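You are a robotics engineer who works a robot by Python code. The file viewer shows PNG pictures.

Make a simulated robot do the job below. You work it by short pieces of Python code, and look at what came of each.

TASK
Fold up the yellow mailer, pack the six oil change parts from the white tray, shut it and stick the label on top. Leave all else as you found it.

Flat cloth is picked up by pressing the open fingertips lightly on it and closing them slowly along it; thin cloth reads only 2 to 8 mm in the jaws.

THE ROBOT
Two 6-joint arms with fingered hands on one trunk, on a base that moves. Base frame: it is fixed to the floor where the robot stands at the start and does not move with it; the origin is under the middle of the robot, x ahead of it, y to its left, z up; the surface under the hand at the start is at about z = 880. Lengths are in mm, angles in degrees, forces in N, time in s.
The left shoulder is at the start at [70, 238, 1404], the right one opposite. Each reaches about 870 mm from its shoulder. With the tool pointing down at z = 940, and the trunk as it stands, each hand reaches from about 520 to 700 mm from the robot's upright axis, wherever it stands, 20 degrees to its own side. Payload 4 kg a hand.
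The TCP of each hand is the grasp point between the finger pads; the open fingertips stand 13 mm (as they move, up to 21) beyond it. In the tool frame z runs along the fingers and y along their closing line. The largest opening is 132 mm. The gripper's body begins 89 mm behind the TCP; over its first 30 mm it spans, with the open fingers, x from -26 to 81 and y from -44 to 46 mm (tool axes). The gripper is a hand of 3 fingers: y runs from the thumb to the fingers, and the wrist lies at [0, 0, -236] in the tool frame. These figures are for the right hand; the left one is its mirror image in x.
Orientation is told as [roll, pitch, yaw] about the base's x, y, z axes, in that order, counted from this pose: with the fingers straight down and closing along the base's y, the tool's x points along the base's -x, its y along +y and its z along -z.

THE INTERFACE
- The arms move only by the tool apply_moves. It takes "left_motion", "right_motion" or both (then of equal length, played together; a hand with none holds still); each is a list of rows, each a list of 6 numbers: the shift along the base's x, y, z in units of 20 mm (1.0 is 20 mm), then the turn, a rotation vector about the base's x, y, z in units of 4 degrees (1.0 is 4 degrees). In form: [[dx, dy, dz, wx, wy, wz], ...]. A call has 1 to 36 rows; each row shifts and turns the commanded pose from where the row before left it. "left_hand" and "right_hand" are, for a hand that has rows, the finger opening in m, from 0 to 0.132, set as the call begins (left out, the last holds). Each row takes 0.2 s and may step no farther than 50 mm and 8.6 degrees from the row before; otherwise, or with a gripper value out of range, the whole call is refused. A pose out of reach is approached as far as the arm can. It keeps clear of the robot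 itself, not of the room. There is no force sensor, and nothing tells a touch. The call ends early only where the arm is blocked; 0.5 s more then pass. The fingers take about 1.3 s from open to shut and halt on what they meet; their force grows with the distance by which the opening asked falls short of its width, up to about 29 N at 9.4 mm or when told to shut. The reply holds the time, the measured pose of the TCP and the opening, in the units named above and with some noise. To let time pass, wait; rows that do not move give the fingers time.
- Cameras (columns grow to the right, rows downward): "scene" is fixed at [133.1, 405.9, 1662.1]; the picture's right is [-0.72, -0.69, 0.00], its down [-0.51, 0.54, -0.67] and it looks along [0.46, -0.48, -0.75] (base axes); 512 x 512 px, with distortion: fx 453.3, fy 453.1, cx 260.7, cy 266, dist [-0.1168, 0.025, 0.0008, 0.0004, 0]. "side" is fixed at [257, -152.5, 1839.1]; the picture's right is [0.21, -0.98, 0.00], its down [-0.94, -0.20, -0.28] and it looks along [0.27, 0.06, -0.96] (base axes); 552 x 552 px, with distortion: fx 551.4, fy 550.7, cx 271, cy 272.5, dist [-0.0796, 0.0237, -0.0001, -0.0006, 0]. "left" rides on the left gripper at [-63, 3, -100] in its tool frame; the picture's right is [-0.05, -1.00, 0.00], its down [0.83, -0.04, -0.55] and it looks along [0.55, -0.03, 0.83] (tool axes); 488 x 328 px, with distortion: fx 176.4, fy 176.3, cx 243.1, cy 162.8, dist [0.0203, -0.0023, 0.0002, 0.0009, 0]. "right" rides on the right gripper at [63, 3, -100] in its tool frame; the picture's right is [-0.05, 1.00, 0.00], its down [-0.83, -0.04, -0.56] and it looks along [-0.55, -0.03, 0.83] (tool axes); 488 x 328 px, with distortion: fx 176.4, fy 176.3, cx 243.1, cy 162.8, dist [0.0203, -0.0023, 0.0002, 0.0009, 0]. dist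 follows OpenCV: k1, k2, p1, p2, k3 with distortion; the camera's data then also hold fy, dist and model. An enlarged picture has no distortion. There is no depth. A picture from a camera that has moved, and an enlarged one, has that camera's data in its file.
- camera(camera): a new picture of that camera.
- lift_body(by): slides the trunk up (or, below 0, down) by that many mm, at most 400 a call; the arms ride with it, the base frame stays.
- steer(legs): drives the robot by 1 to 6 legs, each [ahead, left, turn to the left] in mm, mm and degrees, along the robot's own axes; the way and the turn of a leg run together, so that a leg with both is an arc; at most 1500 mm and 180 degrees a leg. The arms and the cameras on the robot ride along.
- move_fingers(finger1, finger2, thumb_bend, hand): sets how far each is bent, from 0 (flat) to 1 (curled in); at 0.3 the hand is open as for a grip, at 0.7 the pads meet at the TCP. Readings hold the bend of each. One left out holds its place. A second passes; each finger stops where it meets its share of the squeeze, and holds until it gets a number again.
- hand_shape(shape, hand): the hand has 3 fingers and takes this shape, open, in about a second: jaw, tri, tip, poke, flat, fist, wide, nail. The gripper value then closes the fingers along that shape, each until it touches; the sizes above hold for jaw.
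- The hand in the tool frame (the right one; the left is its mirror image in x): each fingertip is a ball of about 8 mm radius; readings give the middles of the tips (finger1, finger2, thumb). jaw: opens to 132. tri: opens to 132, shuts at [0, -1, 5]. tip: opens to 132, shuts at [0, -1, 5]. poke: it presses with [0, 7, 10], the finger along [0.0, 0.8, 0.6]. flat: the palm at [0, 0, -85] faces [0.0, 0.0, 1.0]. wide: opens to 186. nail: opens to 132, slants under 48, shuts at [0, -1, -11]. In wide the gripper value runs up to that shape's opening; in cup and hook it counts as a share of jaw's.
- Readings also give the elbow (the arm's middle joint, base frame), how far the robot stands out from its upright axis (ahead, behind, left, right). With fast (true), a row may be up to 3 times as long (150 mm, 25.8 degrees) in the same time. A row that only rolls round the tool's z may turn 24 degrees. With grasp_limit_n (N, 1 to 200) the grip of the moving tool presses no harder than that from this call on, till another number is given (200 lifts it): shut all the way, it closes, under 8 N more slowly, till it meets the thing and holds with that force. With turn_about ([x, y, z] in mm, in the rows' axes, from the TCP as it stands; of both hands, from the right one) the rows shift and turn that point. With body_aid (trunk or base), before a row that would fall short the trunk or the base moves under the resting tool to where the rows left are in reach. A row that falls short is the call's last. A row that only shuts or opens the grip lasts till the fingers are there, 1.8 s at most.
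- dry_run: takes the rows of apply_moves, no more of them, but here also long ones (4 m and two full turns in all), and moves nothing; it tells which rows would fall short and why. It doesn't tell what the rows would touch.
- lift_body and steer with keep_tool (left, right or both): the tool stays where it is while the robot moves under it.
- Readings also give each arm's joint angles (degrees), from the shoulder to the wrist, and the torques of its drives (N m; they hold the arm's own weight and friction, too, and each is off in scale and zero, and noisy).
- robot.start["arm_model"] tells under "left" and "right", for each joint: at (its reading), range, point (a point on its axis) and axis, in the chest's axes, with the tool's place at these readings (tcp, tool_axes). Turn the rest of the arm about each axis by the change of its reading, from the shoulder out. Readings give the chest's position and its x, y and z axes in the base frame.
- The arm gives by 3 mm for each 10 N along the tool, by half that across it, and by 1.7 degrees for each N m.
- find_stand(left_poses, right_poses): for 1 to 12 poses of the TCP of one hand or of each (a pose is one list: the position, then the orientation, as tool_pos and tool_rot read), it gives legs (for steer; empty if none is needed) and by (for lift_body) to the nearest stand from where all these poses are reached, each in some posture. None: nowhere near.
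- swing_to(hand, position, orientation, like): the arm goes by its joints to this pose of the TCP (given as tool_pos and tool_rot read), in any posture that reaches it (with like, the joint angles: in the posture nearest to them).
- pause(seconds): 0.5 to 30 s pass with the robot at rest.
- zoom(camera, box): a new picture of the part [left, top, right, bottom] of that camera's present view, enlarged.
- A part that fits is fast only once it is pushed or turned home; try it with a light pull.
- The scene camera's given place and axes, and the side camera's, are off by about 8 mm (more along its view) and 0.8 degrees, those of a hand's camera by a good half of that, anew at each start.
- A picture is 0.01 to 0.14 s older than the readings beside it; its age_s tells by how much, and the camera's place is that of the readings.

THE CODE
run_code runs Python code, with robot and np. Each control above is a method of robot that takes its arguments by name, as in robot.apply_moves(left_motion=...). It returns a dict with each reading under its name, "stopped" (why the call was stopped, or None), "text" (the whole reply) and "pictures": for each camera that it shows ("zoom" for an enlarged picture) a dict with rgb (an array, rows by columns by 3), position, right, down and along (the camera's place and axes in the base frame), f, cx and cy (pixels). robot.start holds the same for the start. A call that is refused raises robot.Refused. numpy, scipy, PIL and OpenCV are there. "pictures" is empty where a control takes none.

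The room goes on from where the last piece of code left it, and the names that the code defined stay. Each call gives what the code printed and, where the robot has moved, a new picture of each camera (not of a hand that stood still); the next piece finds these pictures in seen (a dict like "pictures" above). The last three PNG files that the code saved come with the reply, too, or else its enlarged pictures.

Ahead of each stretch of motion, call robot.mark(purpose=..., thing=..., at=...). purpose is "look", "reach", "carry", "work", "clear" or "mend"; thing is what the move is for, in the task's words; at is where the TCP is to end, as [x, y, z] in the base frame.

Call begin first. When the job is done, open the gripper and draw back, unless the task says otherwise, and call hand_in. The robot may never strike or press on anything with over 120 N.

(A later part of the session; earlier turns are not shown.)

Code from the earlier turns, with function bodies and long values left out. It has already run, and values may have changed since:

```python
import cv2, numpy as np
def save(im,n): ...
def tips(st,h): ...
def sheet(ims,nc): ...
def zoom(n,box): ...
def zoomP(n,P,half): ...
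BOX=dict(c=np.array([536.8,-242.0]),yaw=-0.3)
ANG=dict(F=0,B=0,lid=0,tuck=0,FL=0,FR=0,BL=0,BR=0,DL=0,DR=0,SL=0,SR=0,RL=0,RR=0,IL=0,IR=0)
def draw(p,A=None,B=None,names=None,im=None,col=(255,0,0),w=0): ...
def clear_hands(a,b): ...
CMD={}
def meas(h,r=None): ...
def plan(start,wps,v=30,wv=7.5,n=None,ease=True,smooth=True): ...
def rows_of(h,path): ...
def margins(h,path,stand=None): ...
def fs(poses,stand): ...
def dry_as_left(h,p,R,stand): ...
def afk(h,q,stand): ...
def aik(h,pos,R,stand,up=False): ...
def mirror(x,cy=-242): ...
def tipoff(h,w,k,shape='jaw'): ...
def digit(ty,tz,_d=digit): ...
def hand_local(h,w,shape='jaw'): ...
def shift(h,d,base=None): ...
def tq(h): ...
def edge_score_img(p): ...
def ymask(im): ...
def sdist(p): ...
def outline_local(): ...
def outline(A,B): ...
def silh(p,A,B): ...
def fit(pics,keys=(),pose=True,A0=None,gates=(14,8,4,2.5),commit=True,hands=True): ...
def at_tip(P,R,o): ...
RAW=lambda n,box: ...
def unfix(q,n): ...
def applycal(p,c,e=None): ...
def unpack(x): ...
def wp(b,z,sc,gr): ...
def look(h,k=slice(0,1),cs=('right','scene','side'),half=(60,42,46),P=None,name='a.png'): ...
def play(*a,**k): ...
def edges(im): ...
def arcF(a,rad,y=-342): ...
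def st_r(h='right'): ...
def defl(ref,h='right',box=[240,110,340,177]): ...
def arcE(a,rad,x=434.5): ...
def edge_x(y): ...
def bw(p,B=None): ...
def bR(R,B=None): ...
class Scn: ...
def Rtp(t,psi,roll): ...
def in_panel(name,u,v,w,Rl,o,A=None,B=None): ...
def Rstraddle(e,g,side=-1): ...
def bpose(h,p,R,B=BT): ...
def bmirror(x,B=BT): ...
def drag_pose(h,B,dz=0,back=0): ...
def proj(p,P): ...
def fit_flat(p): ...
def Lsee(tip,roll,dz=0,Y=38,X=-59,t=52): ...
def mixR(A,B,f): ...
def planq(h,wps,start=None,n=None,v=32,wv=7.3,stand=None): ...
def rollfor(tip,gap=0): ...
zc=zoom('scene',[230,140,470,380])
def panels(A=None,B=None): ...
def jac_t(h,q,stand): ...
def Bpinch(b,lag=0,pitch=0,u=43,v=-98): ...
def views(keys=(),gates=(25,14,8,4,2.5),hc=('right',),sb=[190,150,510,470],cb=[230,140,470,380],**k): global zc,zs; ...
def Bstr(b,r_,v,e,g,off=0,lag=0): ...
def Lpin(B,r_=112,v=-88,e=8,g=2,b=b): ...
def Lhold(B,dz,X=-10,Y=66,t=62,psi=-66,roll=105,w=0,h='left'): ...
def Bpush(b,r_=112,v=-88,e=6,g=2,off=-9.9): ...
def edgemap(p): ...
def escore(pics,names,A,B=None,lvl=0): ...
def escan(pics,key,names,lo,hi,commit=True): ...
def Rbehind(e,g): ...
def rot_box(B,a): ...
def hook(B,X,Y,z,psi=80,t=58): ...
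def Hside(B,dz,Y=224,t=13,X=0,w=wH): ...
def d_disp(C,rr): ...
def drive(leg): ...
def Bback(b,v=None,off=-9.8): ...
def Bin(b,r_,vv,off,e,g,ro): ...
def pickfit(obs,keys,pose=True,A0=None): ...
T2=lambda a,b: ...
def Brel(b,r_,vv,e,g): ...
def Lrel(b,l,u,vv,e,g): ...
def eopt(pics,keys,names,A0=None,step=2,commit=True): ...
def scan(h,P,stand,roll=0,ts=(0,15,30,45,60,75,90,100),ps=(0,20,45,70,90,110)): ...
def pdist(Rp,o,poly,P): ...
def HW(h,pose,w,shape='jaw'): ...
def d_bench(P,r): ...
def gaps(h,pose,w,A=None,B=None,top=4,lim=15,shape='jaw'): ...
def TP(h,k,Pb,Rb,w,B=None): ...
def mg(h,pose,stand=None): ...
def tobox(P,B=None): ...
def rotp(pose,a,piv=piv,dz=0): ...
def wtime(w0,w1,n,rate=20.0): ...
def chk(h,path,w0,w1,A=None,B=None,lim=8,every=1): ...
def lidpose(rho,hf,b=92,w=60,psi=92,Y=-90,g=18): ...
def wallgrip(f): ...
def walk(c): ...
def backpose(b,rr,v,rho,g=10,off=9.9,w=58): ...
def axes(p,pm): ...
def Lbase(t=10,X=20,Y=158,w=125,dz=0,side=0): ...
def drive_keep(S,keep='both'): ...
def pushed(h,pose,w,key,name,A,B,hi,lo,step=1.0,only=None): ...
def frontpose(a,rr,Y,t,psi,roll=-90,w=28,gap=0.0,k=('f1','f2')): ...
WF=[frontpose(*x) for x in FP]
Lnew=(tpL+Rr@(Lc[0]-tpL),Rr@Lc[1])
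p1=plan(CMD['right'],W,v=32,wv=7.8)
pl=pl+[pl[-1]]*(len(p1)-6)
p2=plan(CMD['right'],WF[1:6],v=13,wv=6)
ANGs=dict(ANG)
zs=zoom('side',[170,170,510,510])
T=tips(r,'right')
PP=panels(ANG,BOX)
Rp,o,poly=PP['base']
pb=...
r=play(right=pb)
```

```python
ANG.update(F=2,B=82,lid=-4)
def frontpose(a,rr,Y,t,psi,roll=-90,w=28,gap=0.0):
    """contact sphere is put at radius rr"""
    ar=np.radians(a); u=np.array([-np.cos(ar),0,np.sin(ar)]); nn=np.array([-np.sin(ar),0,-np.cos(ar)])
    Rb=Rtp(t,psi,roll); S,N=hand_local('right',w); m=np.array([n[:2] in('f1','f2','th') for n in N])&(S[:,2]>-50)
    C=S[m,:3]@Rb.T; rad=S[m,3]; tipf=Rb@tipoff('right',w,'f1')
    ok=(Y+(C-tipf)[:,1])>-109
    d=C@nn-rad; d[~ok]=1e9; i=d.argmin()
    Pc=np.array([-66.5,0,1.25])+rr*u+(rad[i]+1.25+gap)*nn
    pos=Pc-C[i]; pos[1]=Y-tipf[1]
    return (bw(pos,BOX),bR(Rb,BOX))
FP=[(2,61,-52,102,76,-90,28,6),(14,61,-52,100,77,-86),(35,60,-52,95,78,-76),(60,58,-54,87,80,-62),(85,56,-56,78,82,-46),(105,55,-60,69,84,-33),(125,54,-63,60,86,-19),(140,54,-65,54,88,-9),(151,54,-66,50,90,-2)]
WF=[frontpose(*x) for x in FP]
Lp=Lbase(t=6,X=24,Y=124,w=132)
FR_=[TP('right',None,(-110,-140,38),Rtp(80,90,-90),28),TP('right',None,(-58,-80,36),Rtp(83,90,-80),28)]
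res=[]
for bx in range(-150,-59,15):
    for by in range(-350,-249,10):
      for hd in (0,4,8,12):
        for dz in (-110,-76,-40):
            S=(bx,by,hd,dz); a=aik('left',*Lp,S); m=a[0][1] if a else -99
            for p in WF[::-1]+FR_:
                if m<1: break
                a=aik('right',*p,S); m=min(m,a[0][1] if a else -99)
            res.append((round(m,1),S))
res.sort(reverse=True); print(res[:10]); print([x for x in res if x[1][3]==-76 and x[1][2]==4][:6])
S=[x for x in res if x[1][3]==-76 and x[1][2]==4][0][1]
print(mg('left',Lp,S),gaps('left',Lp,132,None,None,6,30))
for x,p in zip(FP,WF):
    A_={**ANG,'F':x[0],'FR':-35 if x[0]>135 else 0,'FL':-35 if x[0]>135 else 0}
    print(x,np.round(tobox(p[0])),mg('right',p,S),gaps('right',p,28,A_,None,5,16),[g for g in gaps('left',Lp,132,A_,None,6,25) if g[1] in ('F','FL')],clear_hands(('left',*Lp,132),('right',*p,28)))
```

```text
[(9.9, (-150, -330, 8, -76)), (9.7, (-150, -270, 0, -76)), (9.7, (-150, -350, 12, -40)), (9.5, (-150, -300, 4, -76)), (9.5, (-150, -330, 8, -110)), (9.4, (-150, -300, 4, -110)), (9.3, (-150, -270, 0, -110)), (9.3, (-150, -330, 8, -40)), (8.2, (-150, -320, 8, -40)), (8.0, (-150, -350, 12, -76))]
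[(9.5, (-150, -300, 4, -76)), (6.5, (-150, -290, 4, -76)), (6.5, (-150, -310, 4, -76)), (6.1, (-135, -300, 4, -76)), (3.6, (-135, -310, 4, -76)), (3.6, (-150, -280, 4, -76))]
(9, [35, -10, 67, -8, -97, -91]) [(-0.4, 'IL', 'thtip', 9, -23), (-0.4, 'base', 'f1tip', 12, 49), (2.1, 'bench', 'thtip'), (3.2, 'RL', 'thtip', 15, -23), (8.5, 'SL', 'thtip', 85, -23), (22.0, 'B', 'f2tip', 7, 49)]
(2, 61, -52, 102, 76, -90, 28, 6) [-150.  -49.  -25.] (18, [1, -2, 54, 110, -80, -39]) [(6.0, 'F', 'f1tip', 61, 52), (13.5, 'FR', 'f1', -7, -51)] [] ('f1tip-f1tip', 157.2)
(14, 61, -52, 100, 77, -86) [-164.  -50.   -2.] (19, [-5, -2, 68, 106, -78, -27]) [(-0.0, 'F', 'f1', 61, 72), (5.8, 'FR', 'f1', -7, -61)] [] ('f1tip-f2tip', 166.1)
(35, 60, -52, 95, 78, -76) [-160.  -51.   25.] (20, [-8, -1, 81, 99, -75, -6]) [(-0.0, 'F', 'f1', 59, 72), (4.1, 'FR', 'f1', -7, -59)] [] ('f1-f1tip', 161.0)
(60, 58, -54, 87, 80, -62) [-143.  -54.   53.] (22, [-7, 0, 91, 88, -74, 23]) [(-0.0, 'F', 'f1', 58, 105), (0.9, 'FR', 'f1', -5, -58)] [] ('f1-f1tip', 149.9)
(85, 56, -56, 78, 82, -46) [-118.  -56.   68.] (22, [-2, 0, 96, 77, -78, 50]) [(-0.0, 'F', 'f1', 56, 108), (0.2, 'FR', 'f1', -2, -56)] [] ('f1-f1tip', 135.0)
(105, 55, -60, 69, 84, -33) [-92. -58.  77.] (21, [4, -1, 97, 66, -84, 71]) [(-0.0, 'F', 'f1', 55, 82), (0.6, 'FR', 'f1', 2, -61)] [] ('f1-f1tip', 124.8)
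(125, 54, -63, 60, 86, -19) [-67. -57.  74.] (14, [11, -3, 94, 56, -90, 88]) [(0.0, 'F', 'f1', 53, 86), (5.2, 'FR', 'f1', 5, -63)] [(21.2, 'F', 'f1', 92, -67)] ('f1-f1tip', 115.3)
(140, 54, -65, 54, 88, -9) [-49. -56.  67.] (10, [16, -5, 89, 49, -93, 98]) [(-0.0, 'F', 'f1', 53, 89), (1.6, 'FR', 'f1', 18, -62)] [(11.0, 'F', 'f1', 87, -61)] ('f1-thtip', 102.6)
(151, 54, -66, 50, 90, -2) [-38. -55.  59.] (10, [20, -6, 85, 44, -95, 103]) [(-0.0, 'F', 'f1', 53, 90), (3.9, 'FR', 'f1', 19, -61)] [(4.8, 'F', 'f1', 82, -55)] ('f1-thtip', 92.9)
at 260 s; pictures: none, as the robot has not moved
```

```python
FP=[(2,61,-52,102,76,-90,28,6),(14,61,-52,100,76,-86),(35,60,-53,96,76,-76),(60,58,-56,88,75,-62),(85,56,-60,78,76,-46),(105,55,-64,67,80,-33),(125,54,-68,56,85,-19),(140,54,-71,50,89,-9),(151,54,-72,46,92,-2)]
WF=[frontpose(*x) for x in FP]
S2=(-150,-300,4,-76)
for x,p in zip(FP,WF):
    A_={**ANG,'F':x[0],'FR':-35 if x[0]>135 else 0,'FL':-35 if x[0]>135 else 0}
    print(x,mg('right',p,S2),gaps('right',p,28,A_,None,4,16))
l1=shift('left',(0,-6,24))
pl=plan(CMD['left'],[l1],n=4); pr=plan(CMD['right'],[WF[0]],n=4)
print(mg('left',l1),mg('left',l1,S2),mg('right',WF[0]))
robot.mark(purpose='mend',thing='yellow mailer',at=Lp[0].tolist())
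r=play(left=pl,right=pr,lw=132,quiet=True)
r=drive_keep((-154,-302,4,-76))
pl=plan(CMD['left'],[Lbase(t=6,X=24,Y=128,w=132,dz=11),Lbase(t=6,X=24,Y=124,w=132,dz=1),Lbase(t=6,X=24,Y=124,w=132,dz=-14,side=-0.8)],n=8)
print([mg('left',p) for p in pl[::3]])
r=play(left=pl)
print([np.round(tobox(t),1) for t in tips(r,'left')])
views(keys=('F','B','lid'),gates=(10,6,4,2.5),hc=('right','left'),sb=[170,170,510,510])
```

```text
(2, 61, -52, 102, 76, -90, 28, 6) (18, [1, -2, 54, 110, -80, -39]) [(6.0, 'F', 'f1tip', 61, 52), (13.5, 'FR', 'f1', -7, -51)]
(14, 61, -52, 100, 76, -86) (18, [-6, -2, 69, 106, -77, -27]) [(-0.0, 'F', 'f1', 61, 72), (5.9, 'FR', 'f1', -7, -62)]
(35, 60, -53, 96, 76, -76) (19, [-9, -2, 81, 100, -73, -7]) [(0.0, 'F', 'f1', 60, 73), (4.6, 'FR', 'f1', -6, -59)]
(60, 58, -56, 88, 75, -62) (20, [-10, -1, 93, 89, -70, 21]) [(0.0, 'F', 'f1', 57, 77), (2.4, 'FR', 'f1', -2, -58)]
(85, 56, -60, 78, 76, -46) (21, [-6, -1, 100, 75, -72, 52]) [(0.0, 'F', 'f1', 55, 81), (2.0, 'FR', 'f1', 2, -59)]
(105, 55, -64, 67, 80, -33) (19, [2, -2, 100, 62, -81, 75]) [(0.0, 'F', 'f1', 55, 86), (2.9, 'FR', 'f1', 6, -62)]
(125, 54, -68, 56, 85, -19) (11, [11, -4, 96, 51, -91, 90]) [(0.0, 'F', 'f1', 53, 91), (4.9, 'FR', 'f1', -4, -59)]
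(140, 54, -71, 50, 89, -9) (9, [17, -5, 90, 45, -96, 98]) [(-0.4, 'FR', 'f1', 22, -64), (-0.0, 'F', 'f1', 53, 95)]
(151, 54, -72, 46, 92, -2) (8, [21, -7, 85, 40, -98, 102]) [(0.0, 'F', 'f1', 53, 96), (2.1, 'FR', 'f1', 24, -63)]
(5, [28, -9, 82, -7, -106, -100]) (15, [39, -6, 64, -3, -100, -99]) (23, [-9, 0, 65, 111, -81, -38])
t 264.5 stopped None stand [-155.  -301.2    4.   -75.9]
left [458.  -70.8 907.8] w 131.7 q [ 40  -5  64  -3 -99 -98]  err [-0.69  1.64 -0.46] rot [ 0.29 -0.04  0.76]
right [ 272.3 -267.   852.6] w 28.3 q [  2  -3  52 109 -81 -40]  err [-2.25  4.72 -2.3 ] rot [ 0.24 -0.24  0.15]
[(16, [40, -6, 63, -3, -99, -98]), (12, [37, -9, 67, -7, -98, -92]), (10, [36, -10, 64, -8, -95, -91])]
t 266.6 stopped None stand [-155.1 -301.1    4.1  -74.5]
left [ 453.2 -102.3  893.8] w 131.7 q [ 37  -9  65  -7 -96 -91]  err [ 0.7   0.94 10.38] rot [-0.8  -0.28  0.51]
right [ 271.4 -269.   853.4] w 28.3 q [  3  -3  51 109 -81 -40]  err [-3.15  2.72 -1.5 ] rot [ 0.31 -0.37  0.34]
[array([14. , 50.3,  7.6]), array([37.4, 51.3, 10.4]), array([ 23.9, 201.3,   8.9])]
box [ 426.55 -226.55   -1.47] {'F': (2.3, 75), 'B': (81.2, 2), 'lid': (-2.8, 10)} n 863 rms 1.02
at 267 s; pictures: scene, right, left, side, a.png
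```

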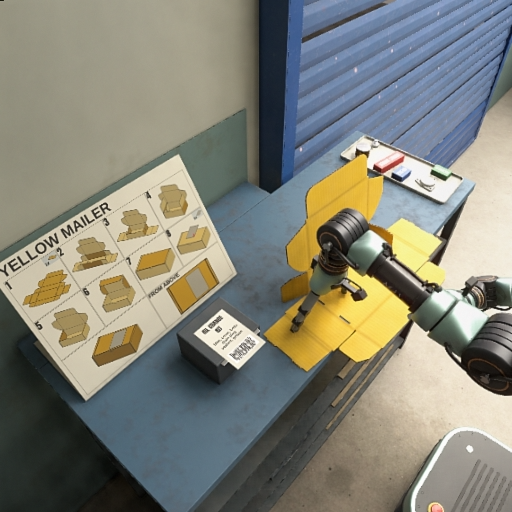

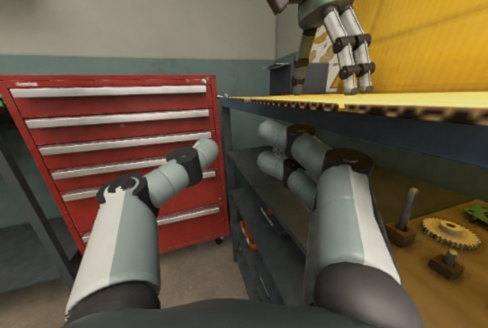

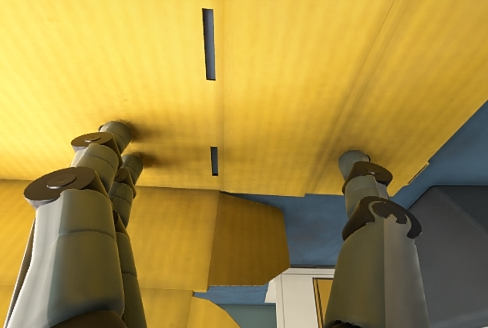

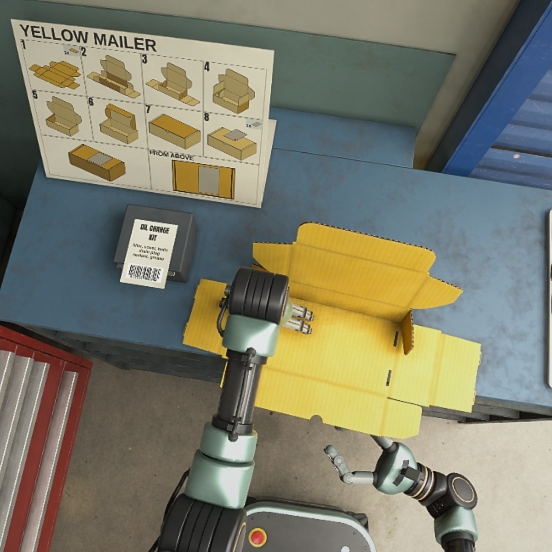

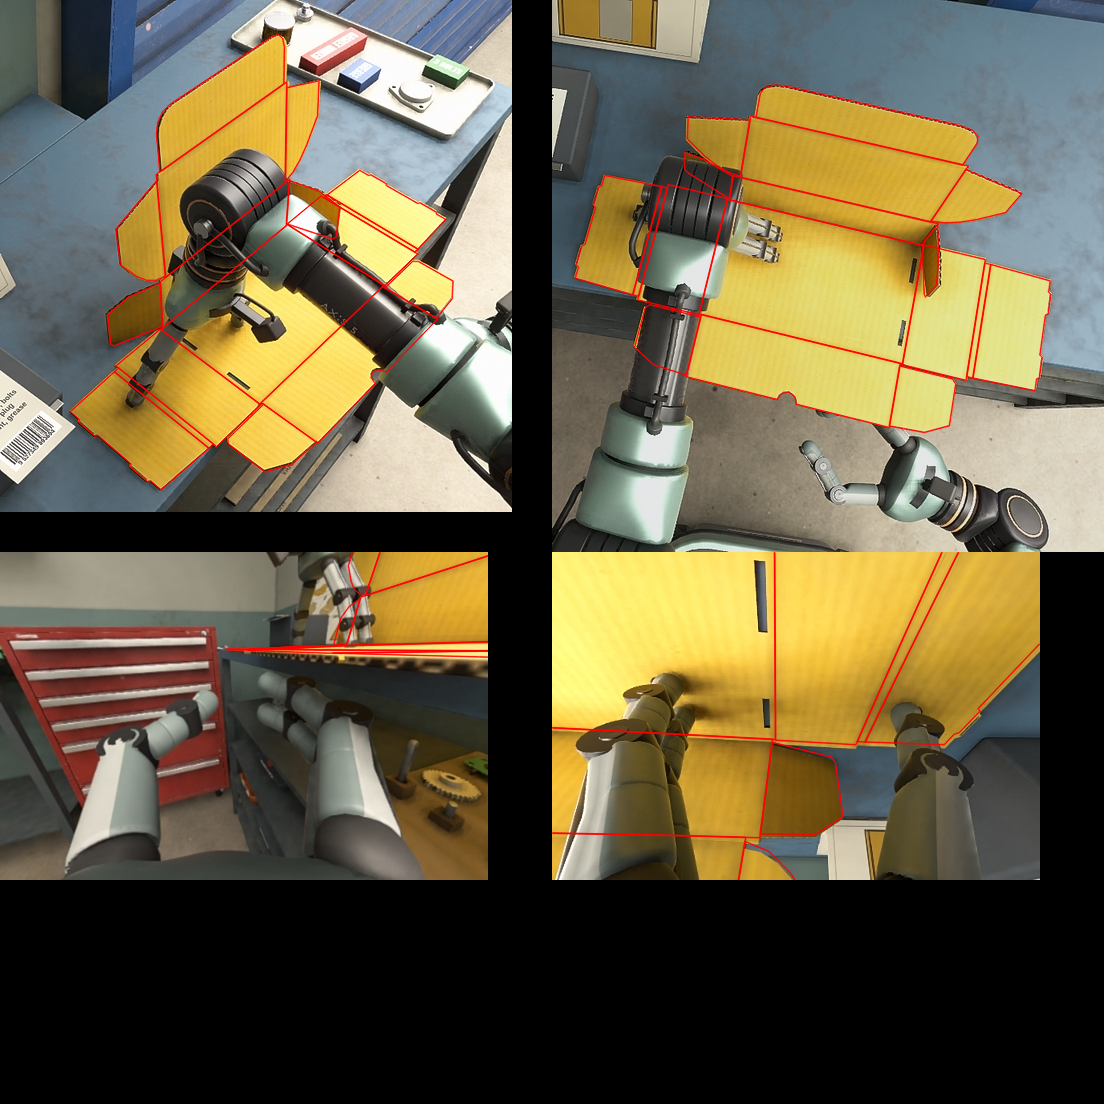

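```python
FP=[(14,60,-52,100,76,-86),(35,59,-53,96,76,-76),(48,58,-54,92,75.5,-69),(60,57,-56,88,75,-62),(85,56,-60,78,76,-46),(105,55,-64,67,80,-33),(125,54,-68,56,85,-19),(140,54,-71,49,89,-9),(151,54,-72,45,92,-2)]
WF=[frontpose(*x) for x in FP]
WF=[(p[0]+np.array([2.5,-1.5,0]),p[1]) for p in WF]
p2=plan(CMD['right'],WF[:3],v=9,wv=5)
robot.mark(purpose='work',thing='yellow mailer front wall',at=p2[-1][0].tolist())
r=play(right=p2)
ANG.update(F=45)
views(keys=('F',),gates=(10,6,4,2.5),hc=('right',),sb=[170,170,510,510],commit=False)
print(r['right_fingertips'])
```

```text
t 269.1 stopped None stand [-155.  -301.2    4.   -74.7]
left [ 453.3 -102.1  894.2] w 131.7 q [ 37  -9  65  -7 -95 -90]  err [ 0.8   1.14 10.78] rot [-0.7  -0.39  1.02]
right [ 274.9 -272.1  918.5] w 28.9 q [ -9  -3  86  95 -71   6]  err [-2.53  4.28 -1.63] rot [ 0.65 -0.15 -0.12]
box [ 430.88 -227.96   -0.59] {'F': (37.5, 73)} n 868 rms 1.02
[[12.2, 23.5, 5.1], [-11.7, 21.2, 4.9], [-0.3, -22.8, 4.0]]
at 269 s; pictures: scene, right, side, a.png
```

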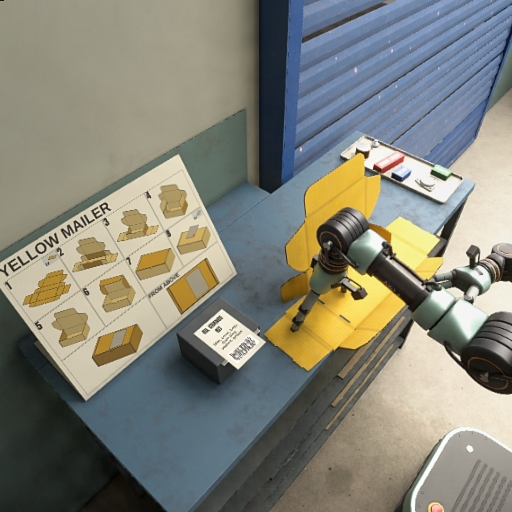

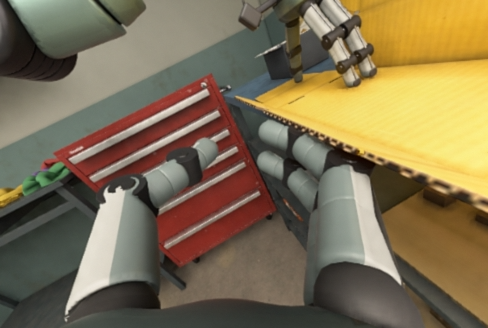

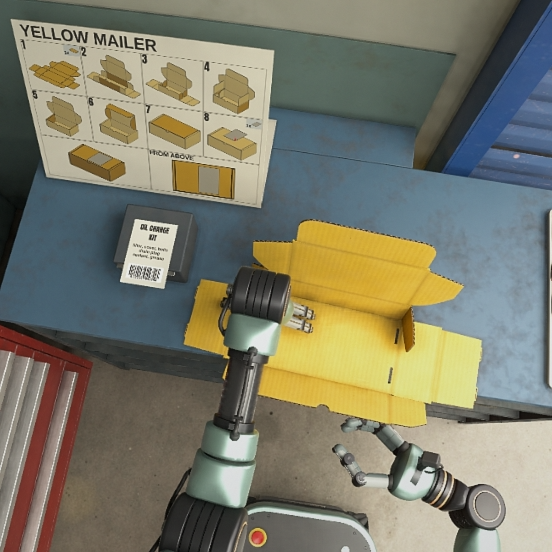

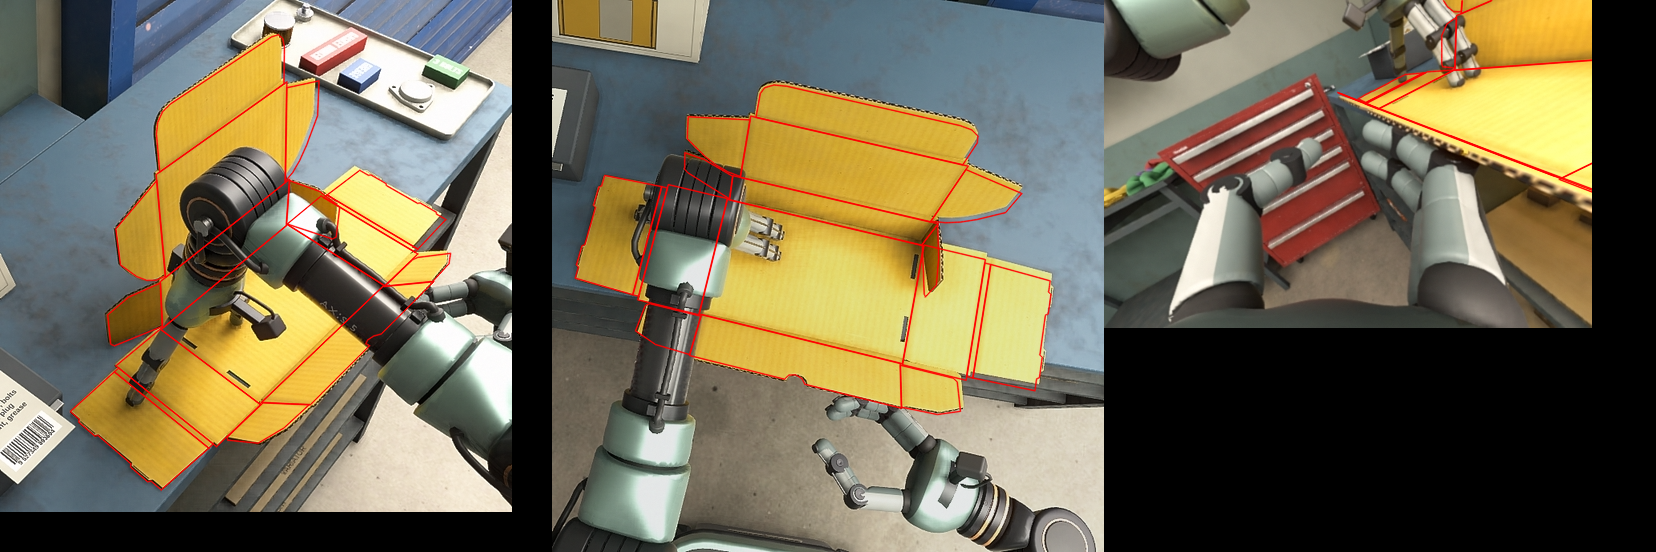

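```python
p2=plan(CMD['right'],[(p[0]+np.array([1.5,-1.5,0]),p[1]) for p in WF[3:6]],v=10,wv=5.5)
pl=[shift('left',(0,0,-min(3.5,1.75*(i+1)))) for i in range(len(p2))]
robot.mark(purpose='work',thing='yellow mailer front wall',at=p2[-1][0].tolist())
r=play(left=pl,right=p2)
ANG.update(F=98)
views(keys=('F',),gates=(16,10,6,4,2.5),hc=('right',),sb=[170,170,510,510],commit=False)
print(r['right_fingertips'])
```

```text
t 271.8 stopped None stand [-155.  -301.2    4.   -75.4]
left [ 453.5 -102.6  894.3] w 131.7 q [ 37  -9  64  -7 -95 -90]  err [ 1.    0.64 14.38] rot [-0.81 -0.69  1.31]
right [ 336.  -283.6  958.5] w 29.2 q [  3  -3  99  62 -81  74]  err [-2.51  3.33  1.68] rot [ 0.48 -0.29 -0.39]
box [ 431.41 -228.08   -0.25] {'F': (609.4, 47)} n 770 rms 1.12
[[11.9, 21.6, 4.9], [-11.7, 21.2, 4.9], [-0.3, -22.8, 4.0]]
at 272 s; pictures: scene, right, side, a.png
```

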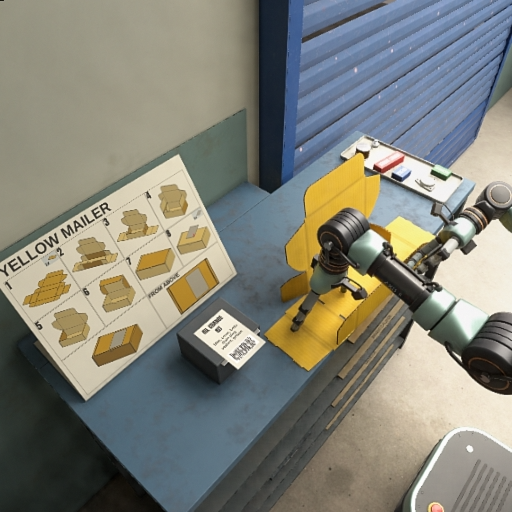

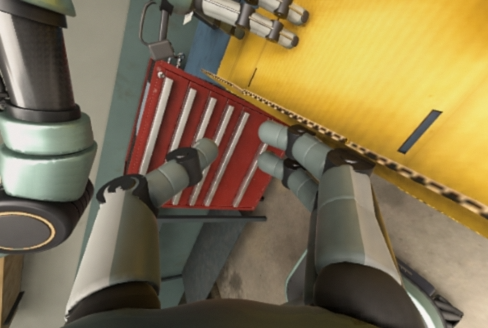

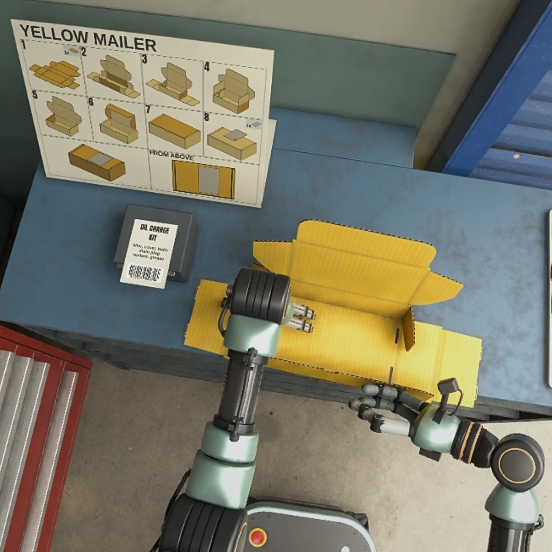

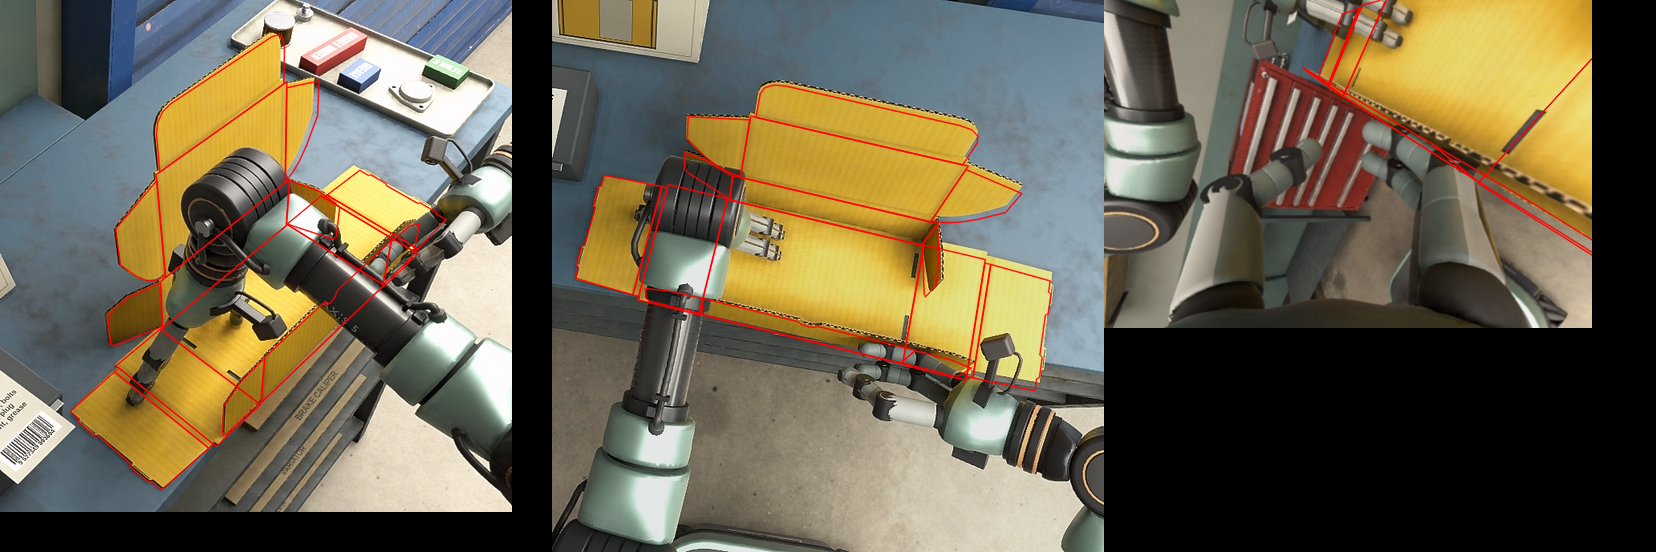

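```python
BOX.update(c=np.array([431.0,-228.0]),yaw=-0.3)
FP=[(122,55,-64,54,81,-21),(138,55,-64,48,86,-10),(153,55,-63,44,91,-1)]
WF=[frontpose(*x) for x in FP]
for x,p in zip(FP,WF):
    A_={**ANG,'F':min(x[0],148),'FR':-35 if x[0]>135 else 0,'FL':-35 if x[0]>135 else 0}
    print(x,mg('right',p),gaps('right',p,28,A_,None,5,16),[g for g in gaps('left',meas('left'),132,A_,None,6,25) if g[1] in ('F','FL')])
WF=[(p[0]+np.array([2,-2,0]),p[1]) for p in WF]
p2=plan(CMD['right'],WF,v=10,wv=5.5)
robot.mark(purpose='work',thing='yellow mailer front wall',at=p2[-1][0].tolist())
r=play(right=p2)
ANG.update(F=147,FR=-30,FL=-30)
views(keys=None,hc=('right','left'),sb=[250,230,470,450],cb=[280,200,450,370])
print(r['right_fingertips'])
```

```text
(122, 55, -64, 54, 81, -21) (7, [12, -6, 96, 46, -91, 91]) [(0.0, 'F', 'f1', 54, 88), (7.1, 'FR', 'f1', -8, -60)] [(21.7, 'F', 'f1', 88, -68)]
(138, 55, -64, 48, 86, -10) (5, [19, -7, 88, 40, -95, 98]) [(0.0, 'F', 'f1', 55, 88), (4.9, 'FR', 'f1', 17, -65)] [(10.5, 'F', 'f1', 84, -62)]
(153, 55, -63, 44, 91, -1) (6, [24, -8, 80, 37, -97, 103]) [(-4.8, 'F', 'f1', 55, 87), (4.1, 'FR', 'f1', 14, -66)] [(4.3, 'F', 'f1', 82, -60)]
t 274.1 stopped None stand [-155.1 -301.3    4.   -74.9]
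left [ 456.7 -103.5  895.1] w 131.5 q [ 37  -9  64  -7 -95 -90]  err [ 4.2  -0.26 15.18] rot [-0.71 -1.19  1.72]
right [ 391.1 -278.8  940.3] w 28.4 q [ 24  -9  82  35 -98 104]  err [-5.57  1.53  5.71] rot [-0.19 -0.41 -0.72]
[[11.7, 18.4, 3.8], [-11.7, 21.2, 4.9], [-0.3, -22.8, 4.0]]
at 274 s; pictures: scene, right, side, a.png
```

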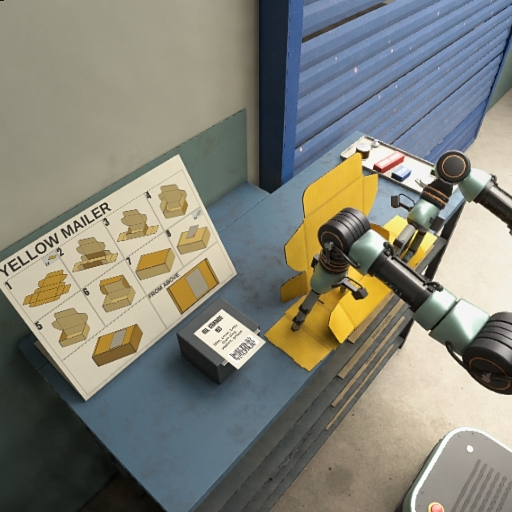

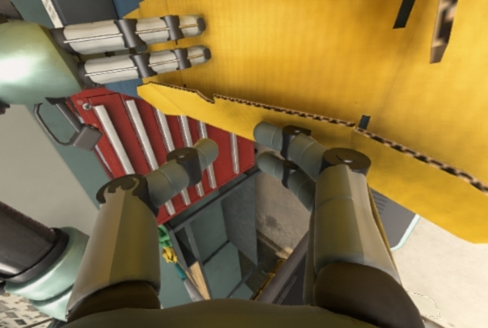

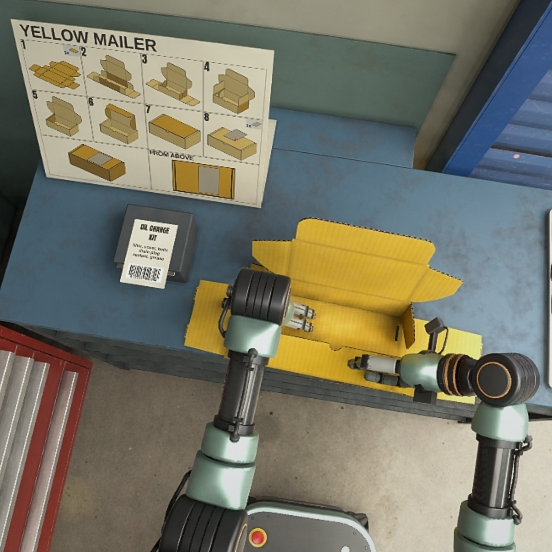

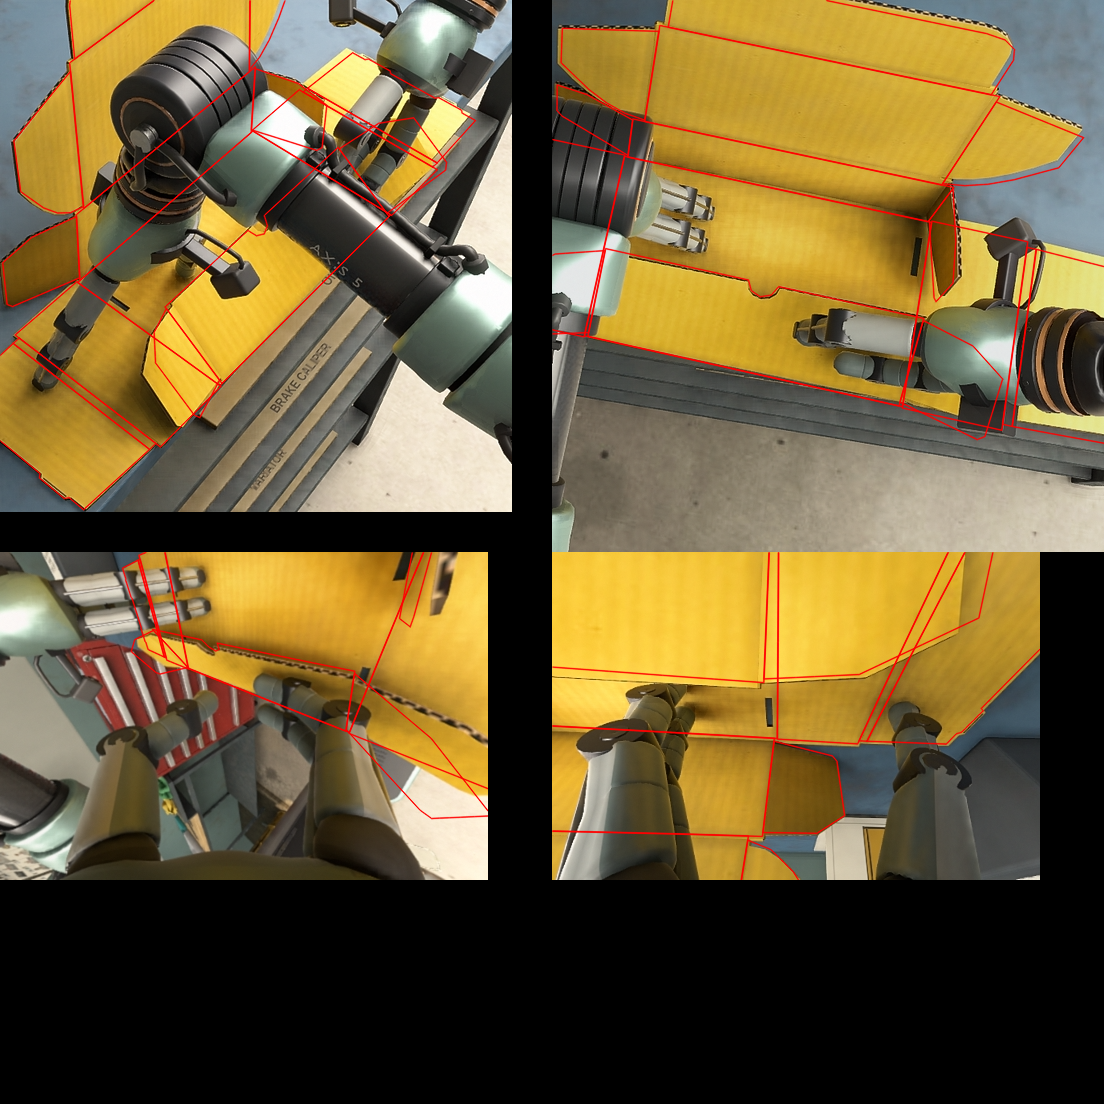

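```python
FP=[(138,55,-66,49,86,-12),(120,55,-72,58,83,-28),(100,54,-84,70,80,-48),(84,53,-98,78,80,-64,28,1),(74,52,-112,82,82,-76,28,3)]
WFb=[frontpose(*x) for x in FP[:3]]
WFb+=[TP('right',None,(-128,-104,48),Rtp(78,82,-64),28),TP('right',None,(-142,-126,42),Rtp(81,86,-76),28)]
WFb=[(p[0]+np.array([2,-2,0]),p[1]) for p in WFb]
for p in WFb: print(np.round(tobox(p[0])),mg('right',p),pushed('right',p,28,'F','F',ANG,BOX,170,20),gaps('right',p,28,{**ANG,'F':80,'FR':-8},None,3,15))
pb=plan(CMD['right'],WFb,v=16,wv=7)
robot.mark(purpose='work',thing='yellow mailer front wall',at=pb[-1][0].tolist())
r=play(right=pb)
ANG.update(F=80,FR=-5,FL=-8)
views(keys=(),gates=(6,4,2.5),hc=('right','left'),sb=[170,170,510,510],commit=False)
```

```text
[-49. -58.  65.] (8, [19, -6, 88, 42, -95, 96]) (139.0, 'f1', 56, 92) [(7.0, 'F', 'f2tip', 40, 69), (8.4, 'FR', 'f2', -6, -47)]
[-73. -68.  72.] (17, [11, -2, 95, 54, -89, 81]) (121.0, 'f1', 55, 97) [(-8.9, 'F', 'f2tip', 47, 77), (-5.3, 'FR', 'f2', -3, -46)]
[-100.  -84.   68.] (27, [2, 4, 96, 72, -79, 55]) (102.0, 'f1', 53, 108) [(-8.1, 'F', 'f1tip', 60, 85), (-7.5, 'FR', 'f2', 32, -48)]
[-126. -106.   48.] (31, [-1, 9, 90, 87, -78, 27]) (67.0, 'f1tip', 53, 111) [(-7.2, 'FR', 'f1', 47, -50), (8.4, 'F', 'f1', 46, 125)]
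[-140. -128.   42.] (33, [-1, 12, 86, 94, -82, 10]) None [(0.3, 'FR', 'f1', 65, -53)]
t 278.1 stopped None stand [-155.  -301.2    4.   -74.8]
left [ 457.  -103.8  895.1] w 131.4 q [ 37  -9  65  -6 -95 -90]  err [ 4.5  -0.56 15.18] rot [-0.9  -0.59  1.5 ]
right [ 289.  -350.9  920.3] w 28.4 q [  0  11  85  93 -82  10]  err [-1.34  4.35 -1.9 ] rot [ 0.46 -0.2   0.46]
box [ 434.19 -228.04    0.49] {} n 758 rms 1.09
at 278 s; pictures: scene, right, side, a.png
```

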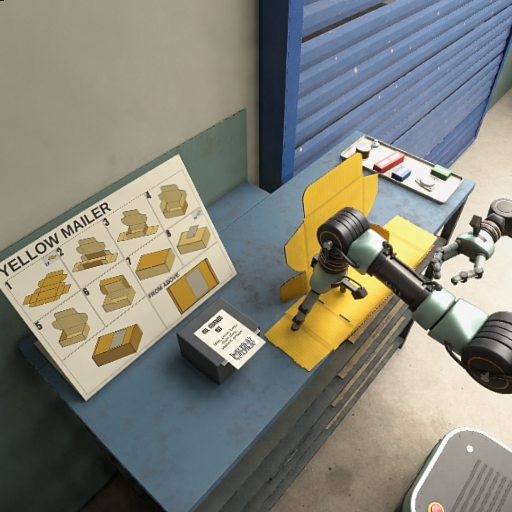

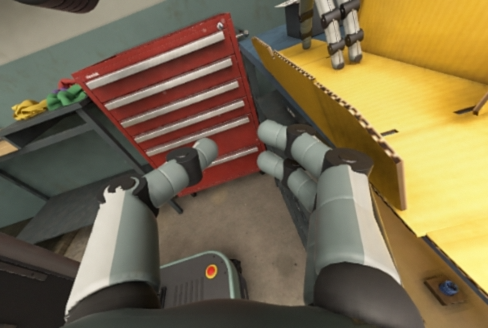

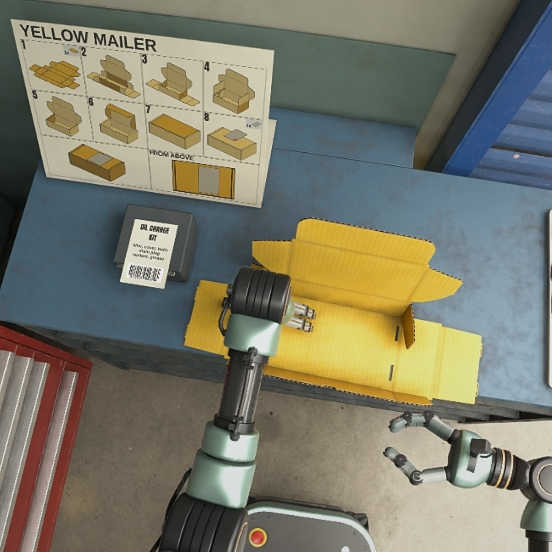

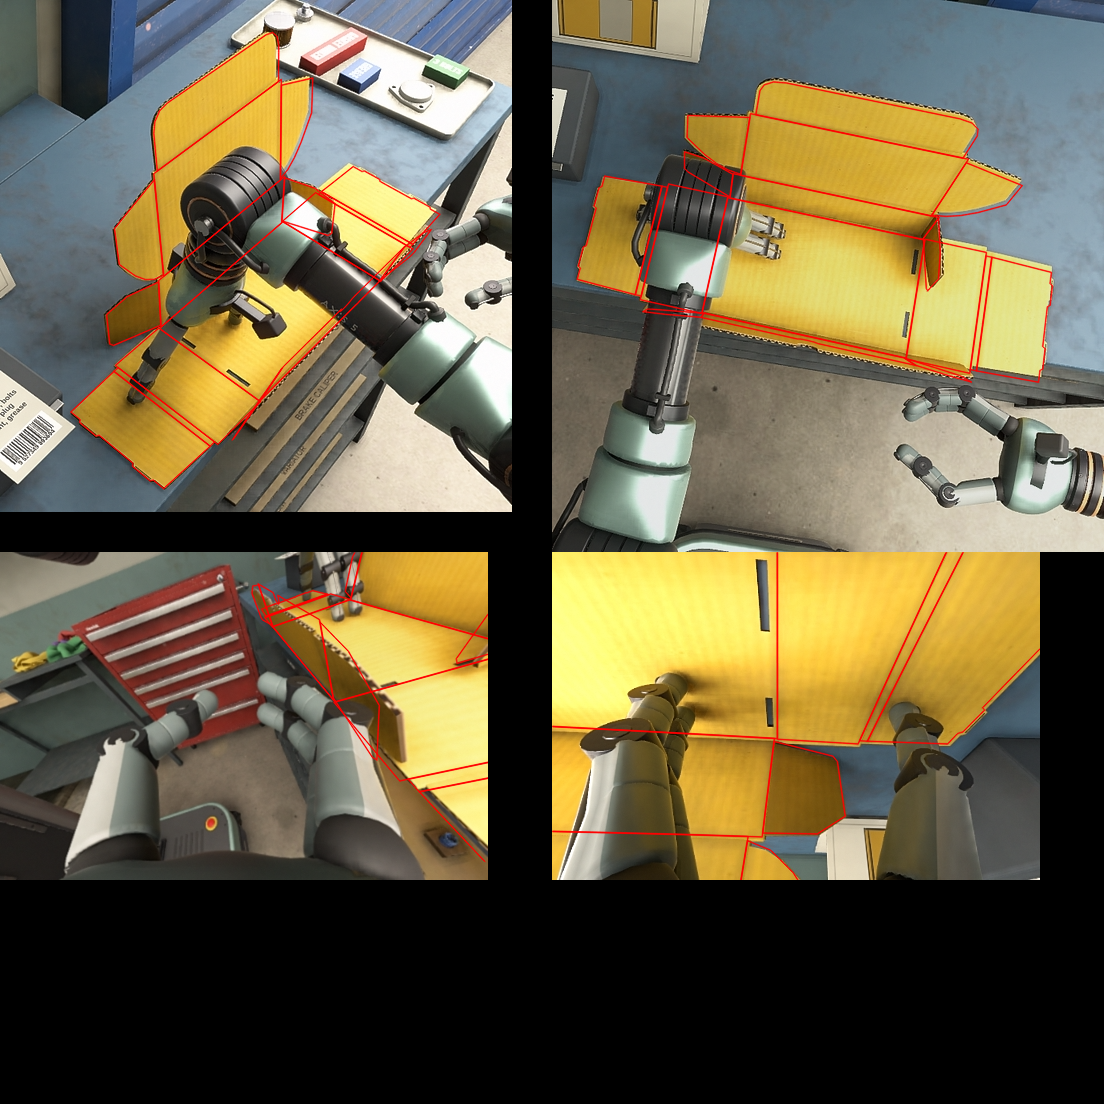

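```python
BOX.update(c=np.array([434.0,-228.0]),yaw=0.45)
zr=zoom('right',[220,10,460,250]); zs2=zoomP('side',bw((-60,-80,40),BOX),60)
eopt([zr,zs2,zs,zc],('F','FR'),('F','FR'),commit=True)
save(sheet([draw(zr),draw(zs2),draw(zc)],3),'a.png'); print(ANG)
EB=[((-116,-138,42),80,88,-76),((-97,-143,42),81,90,-76),((-78,-141,42),82,90,-76),((-68,-131,42),83,90,-76),((-68,-116,42),83,90,-76),((-64,-98,42),84,90,-76),((-62,-80,42),84,90,-76),((-62,-70,42),84,90,-76)]
WE=[TP('right',None,P_,Rtp(t,ps,ro),28) for P_,t,ps,ro in EB]
for e,p in zip(EB,WE):
    A_={**ANG,'F':ANG['F'] if e[0][0]<-65 else 86}
    a=pushed('right',p,28,'FR','FR',A_,BOX,178,-40,only=('f1','f2')); A_['FR']=a[0] if a else -3
    print(e,mg('right',p),a,gaps('right',p,28,A_,None,5,16))
```

```text
{'F': 84.2, 'FR': -1.8} 0.45
{'F': np.float64(84.1693115234375), 'B': np.float64(81.21002536017237), 'lid': np.float64(-2.8422277510670155), 'tuck': 0, 'FL': -8, 'FR': np.float64(-1.759674072265625), 'BL': -20, 'BR': 80, 'DL': 0, 'DR': np.float64(-0.23315953463029926), 'SL': 0, 'SR': 0, 'RL': 0, 'RR': 0, 'IL': 0, 'IR': 0, 'pitch': 0, 'roll': 0, 'up': 0}
((-116, -138, 42), 80, 88, -76) (28, [7, 13, 77, 93, -86, 9]) (10.0, 'f1', 39, -45) [(-0.1, 'FR', 'f1', 39, -45), (14.7, 'SR', 'f2', 42, -81)]
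((-97, -143, 42), 81, 90, -76) (25, [12, 13, 69, 93, -90, 6]) (32.0, 'f1', 45, -43) [(-0.6, 'FR', 'f1', 45, -43), (10.3, 'SR', 'f2', 45, -61), (12.3, 'IR', 'f2', 0, -56), (12.3, 'RR', 'f2', 7, -56)]
((-78, -141, 42), 82, 90, -76) (24, [16, 12, 63, 93, -90, 4]) (54.0, 'f1tip', 28, -44) [(-0.5, 'FR', 'f1tip', 28, -44), (10.1, 'SR', 'f2', 43, -42), (11.5, 'IR', 'f2', -1, -37), (11.5, 'RR', 'f2', 4, -37), (12.6, 'bench', 'f2')]
((-68, -131, 42), 83, 90, -76) (24, [19, 10, 59, 93, -90, 3]) (80.0, 'f1tip', 29, -43) [(-0.2, 'FR', 'f1tip', 29, -43), (9.8, 'SR', 'f2', 33, -32), (11.3, 'RR', 'f2', -5, -27), (12.3, 'bench', 'f2'), (12.4, 'IR', 'f2', -4, -29)]
((-68, -116, 42), 83, 90, -76) (25, [19, 9, 60, 91, -90, 3]) (112.0, 'f2tip', 17, -21) [(-0.1, 'FR', 'f2tip', 17, -21), (8.6, 'F', 'thtip', 47, 110), (9.8, 'SR', 'f2', 18, -32), (12.3, 'bench', 'f2'), (13.3, 'base', 'f2tip', -49, -113)]
((-64, -98, 42), 84, 90, -76) (26, [20, 7, 58, 91, -89, 2]) (145.0, 'f2tip', 26, -21) [(-0.1, 'FR', 'f2tip', 26, -21), (6.1, 'F', 'thtip', 46, 92), (9.5, 'SR', 'f2', 0, -28), (9.5, 'base', 'f2', -28, -112), (12.0, 'bench', 'f2')]
((-62, -80, 42), 84, 90, -76) (26, [20, 5, 58, 89, -88, 2]) (157.0, 'f2tip', 40, -21) [(-0.1, 'FR', 'f2tip', 40, -21), (4.2, 'F', 'thtip', 46, 74), (9.5, 'base', 'f2', -26, -94), (9.9, 'SR', 'f2', 12, -21), (12.0, 'bench', 'f2')]
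((-62, -70, 42), 84, 90, -76) (26, [20, 4, 58, 88, -87, 2]) (161.0, 'f2tip', 49, -21) [(-0.5, 'FR', 'f2tip', 49, -21), (4.2, 'F', 'thtip', 46, 64), (9.5, 'base', 'f2', -26, -84), (9.9, 'SR', 'f2', 2, -21), (12.0, 'bench', 'f2')]
at 278 s; pictures: a.png
```

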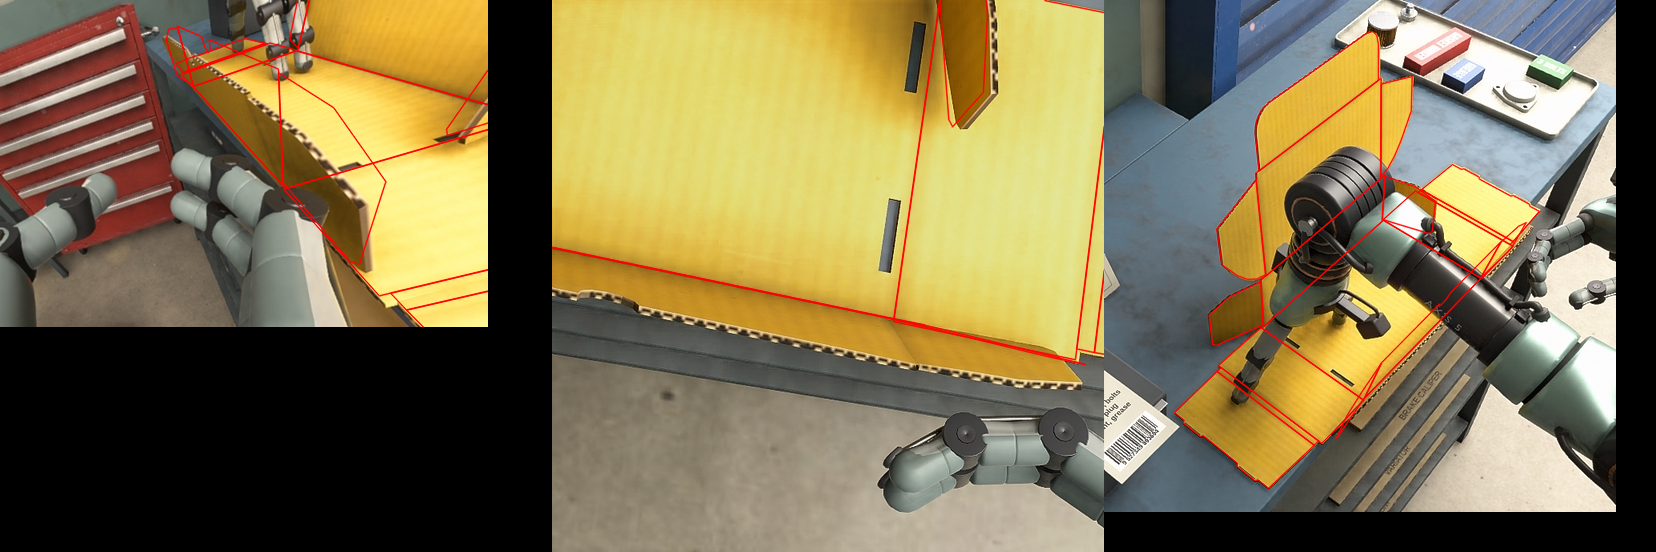

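```python
pickfit([(zs2,'F',68.3,110.7,(917-552,368)),(zs2,'F',68.3,10.5,(637-552,308)),(zs2,'FR',61.7,-51.5,(1080-552,386)),(zr,'FR',61.7,-51.5,(362,198))],('F','FR'),pose=False)
pickfit([(zs2,'BR',61.7,51.5,(996-552,96))],('BR',),pose=False)
save(sheet([draw(zr),draw(zs2),draw(zc)],3),'a.png')
```

```text
[ 434.  -228.     0.5] {'F': 71.4, 'FR': 2.1} res 5.4
[ 434.  -228.     0.5] {'BR': 75.5} res 4.2
at 278 s; pictures: a.png
```

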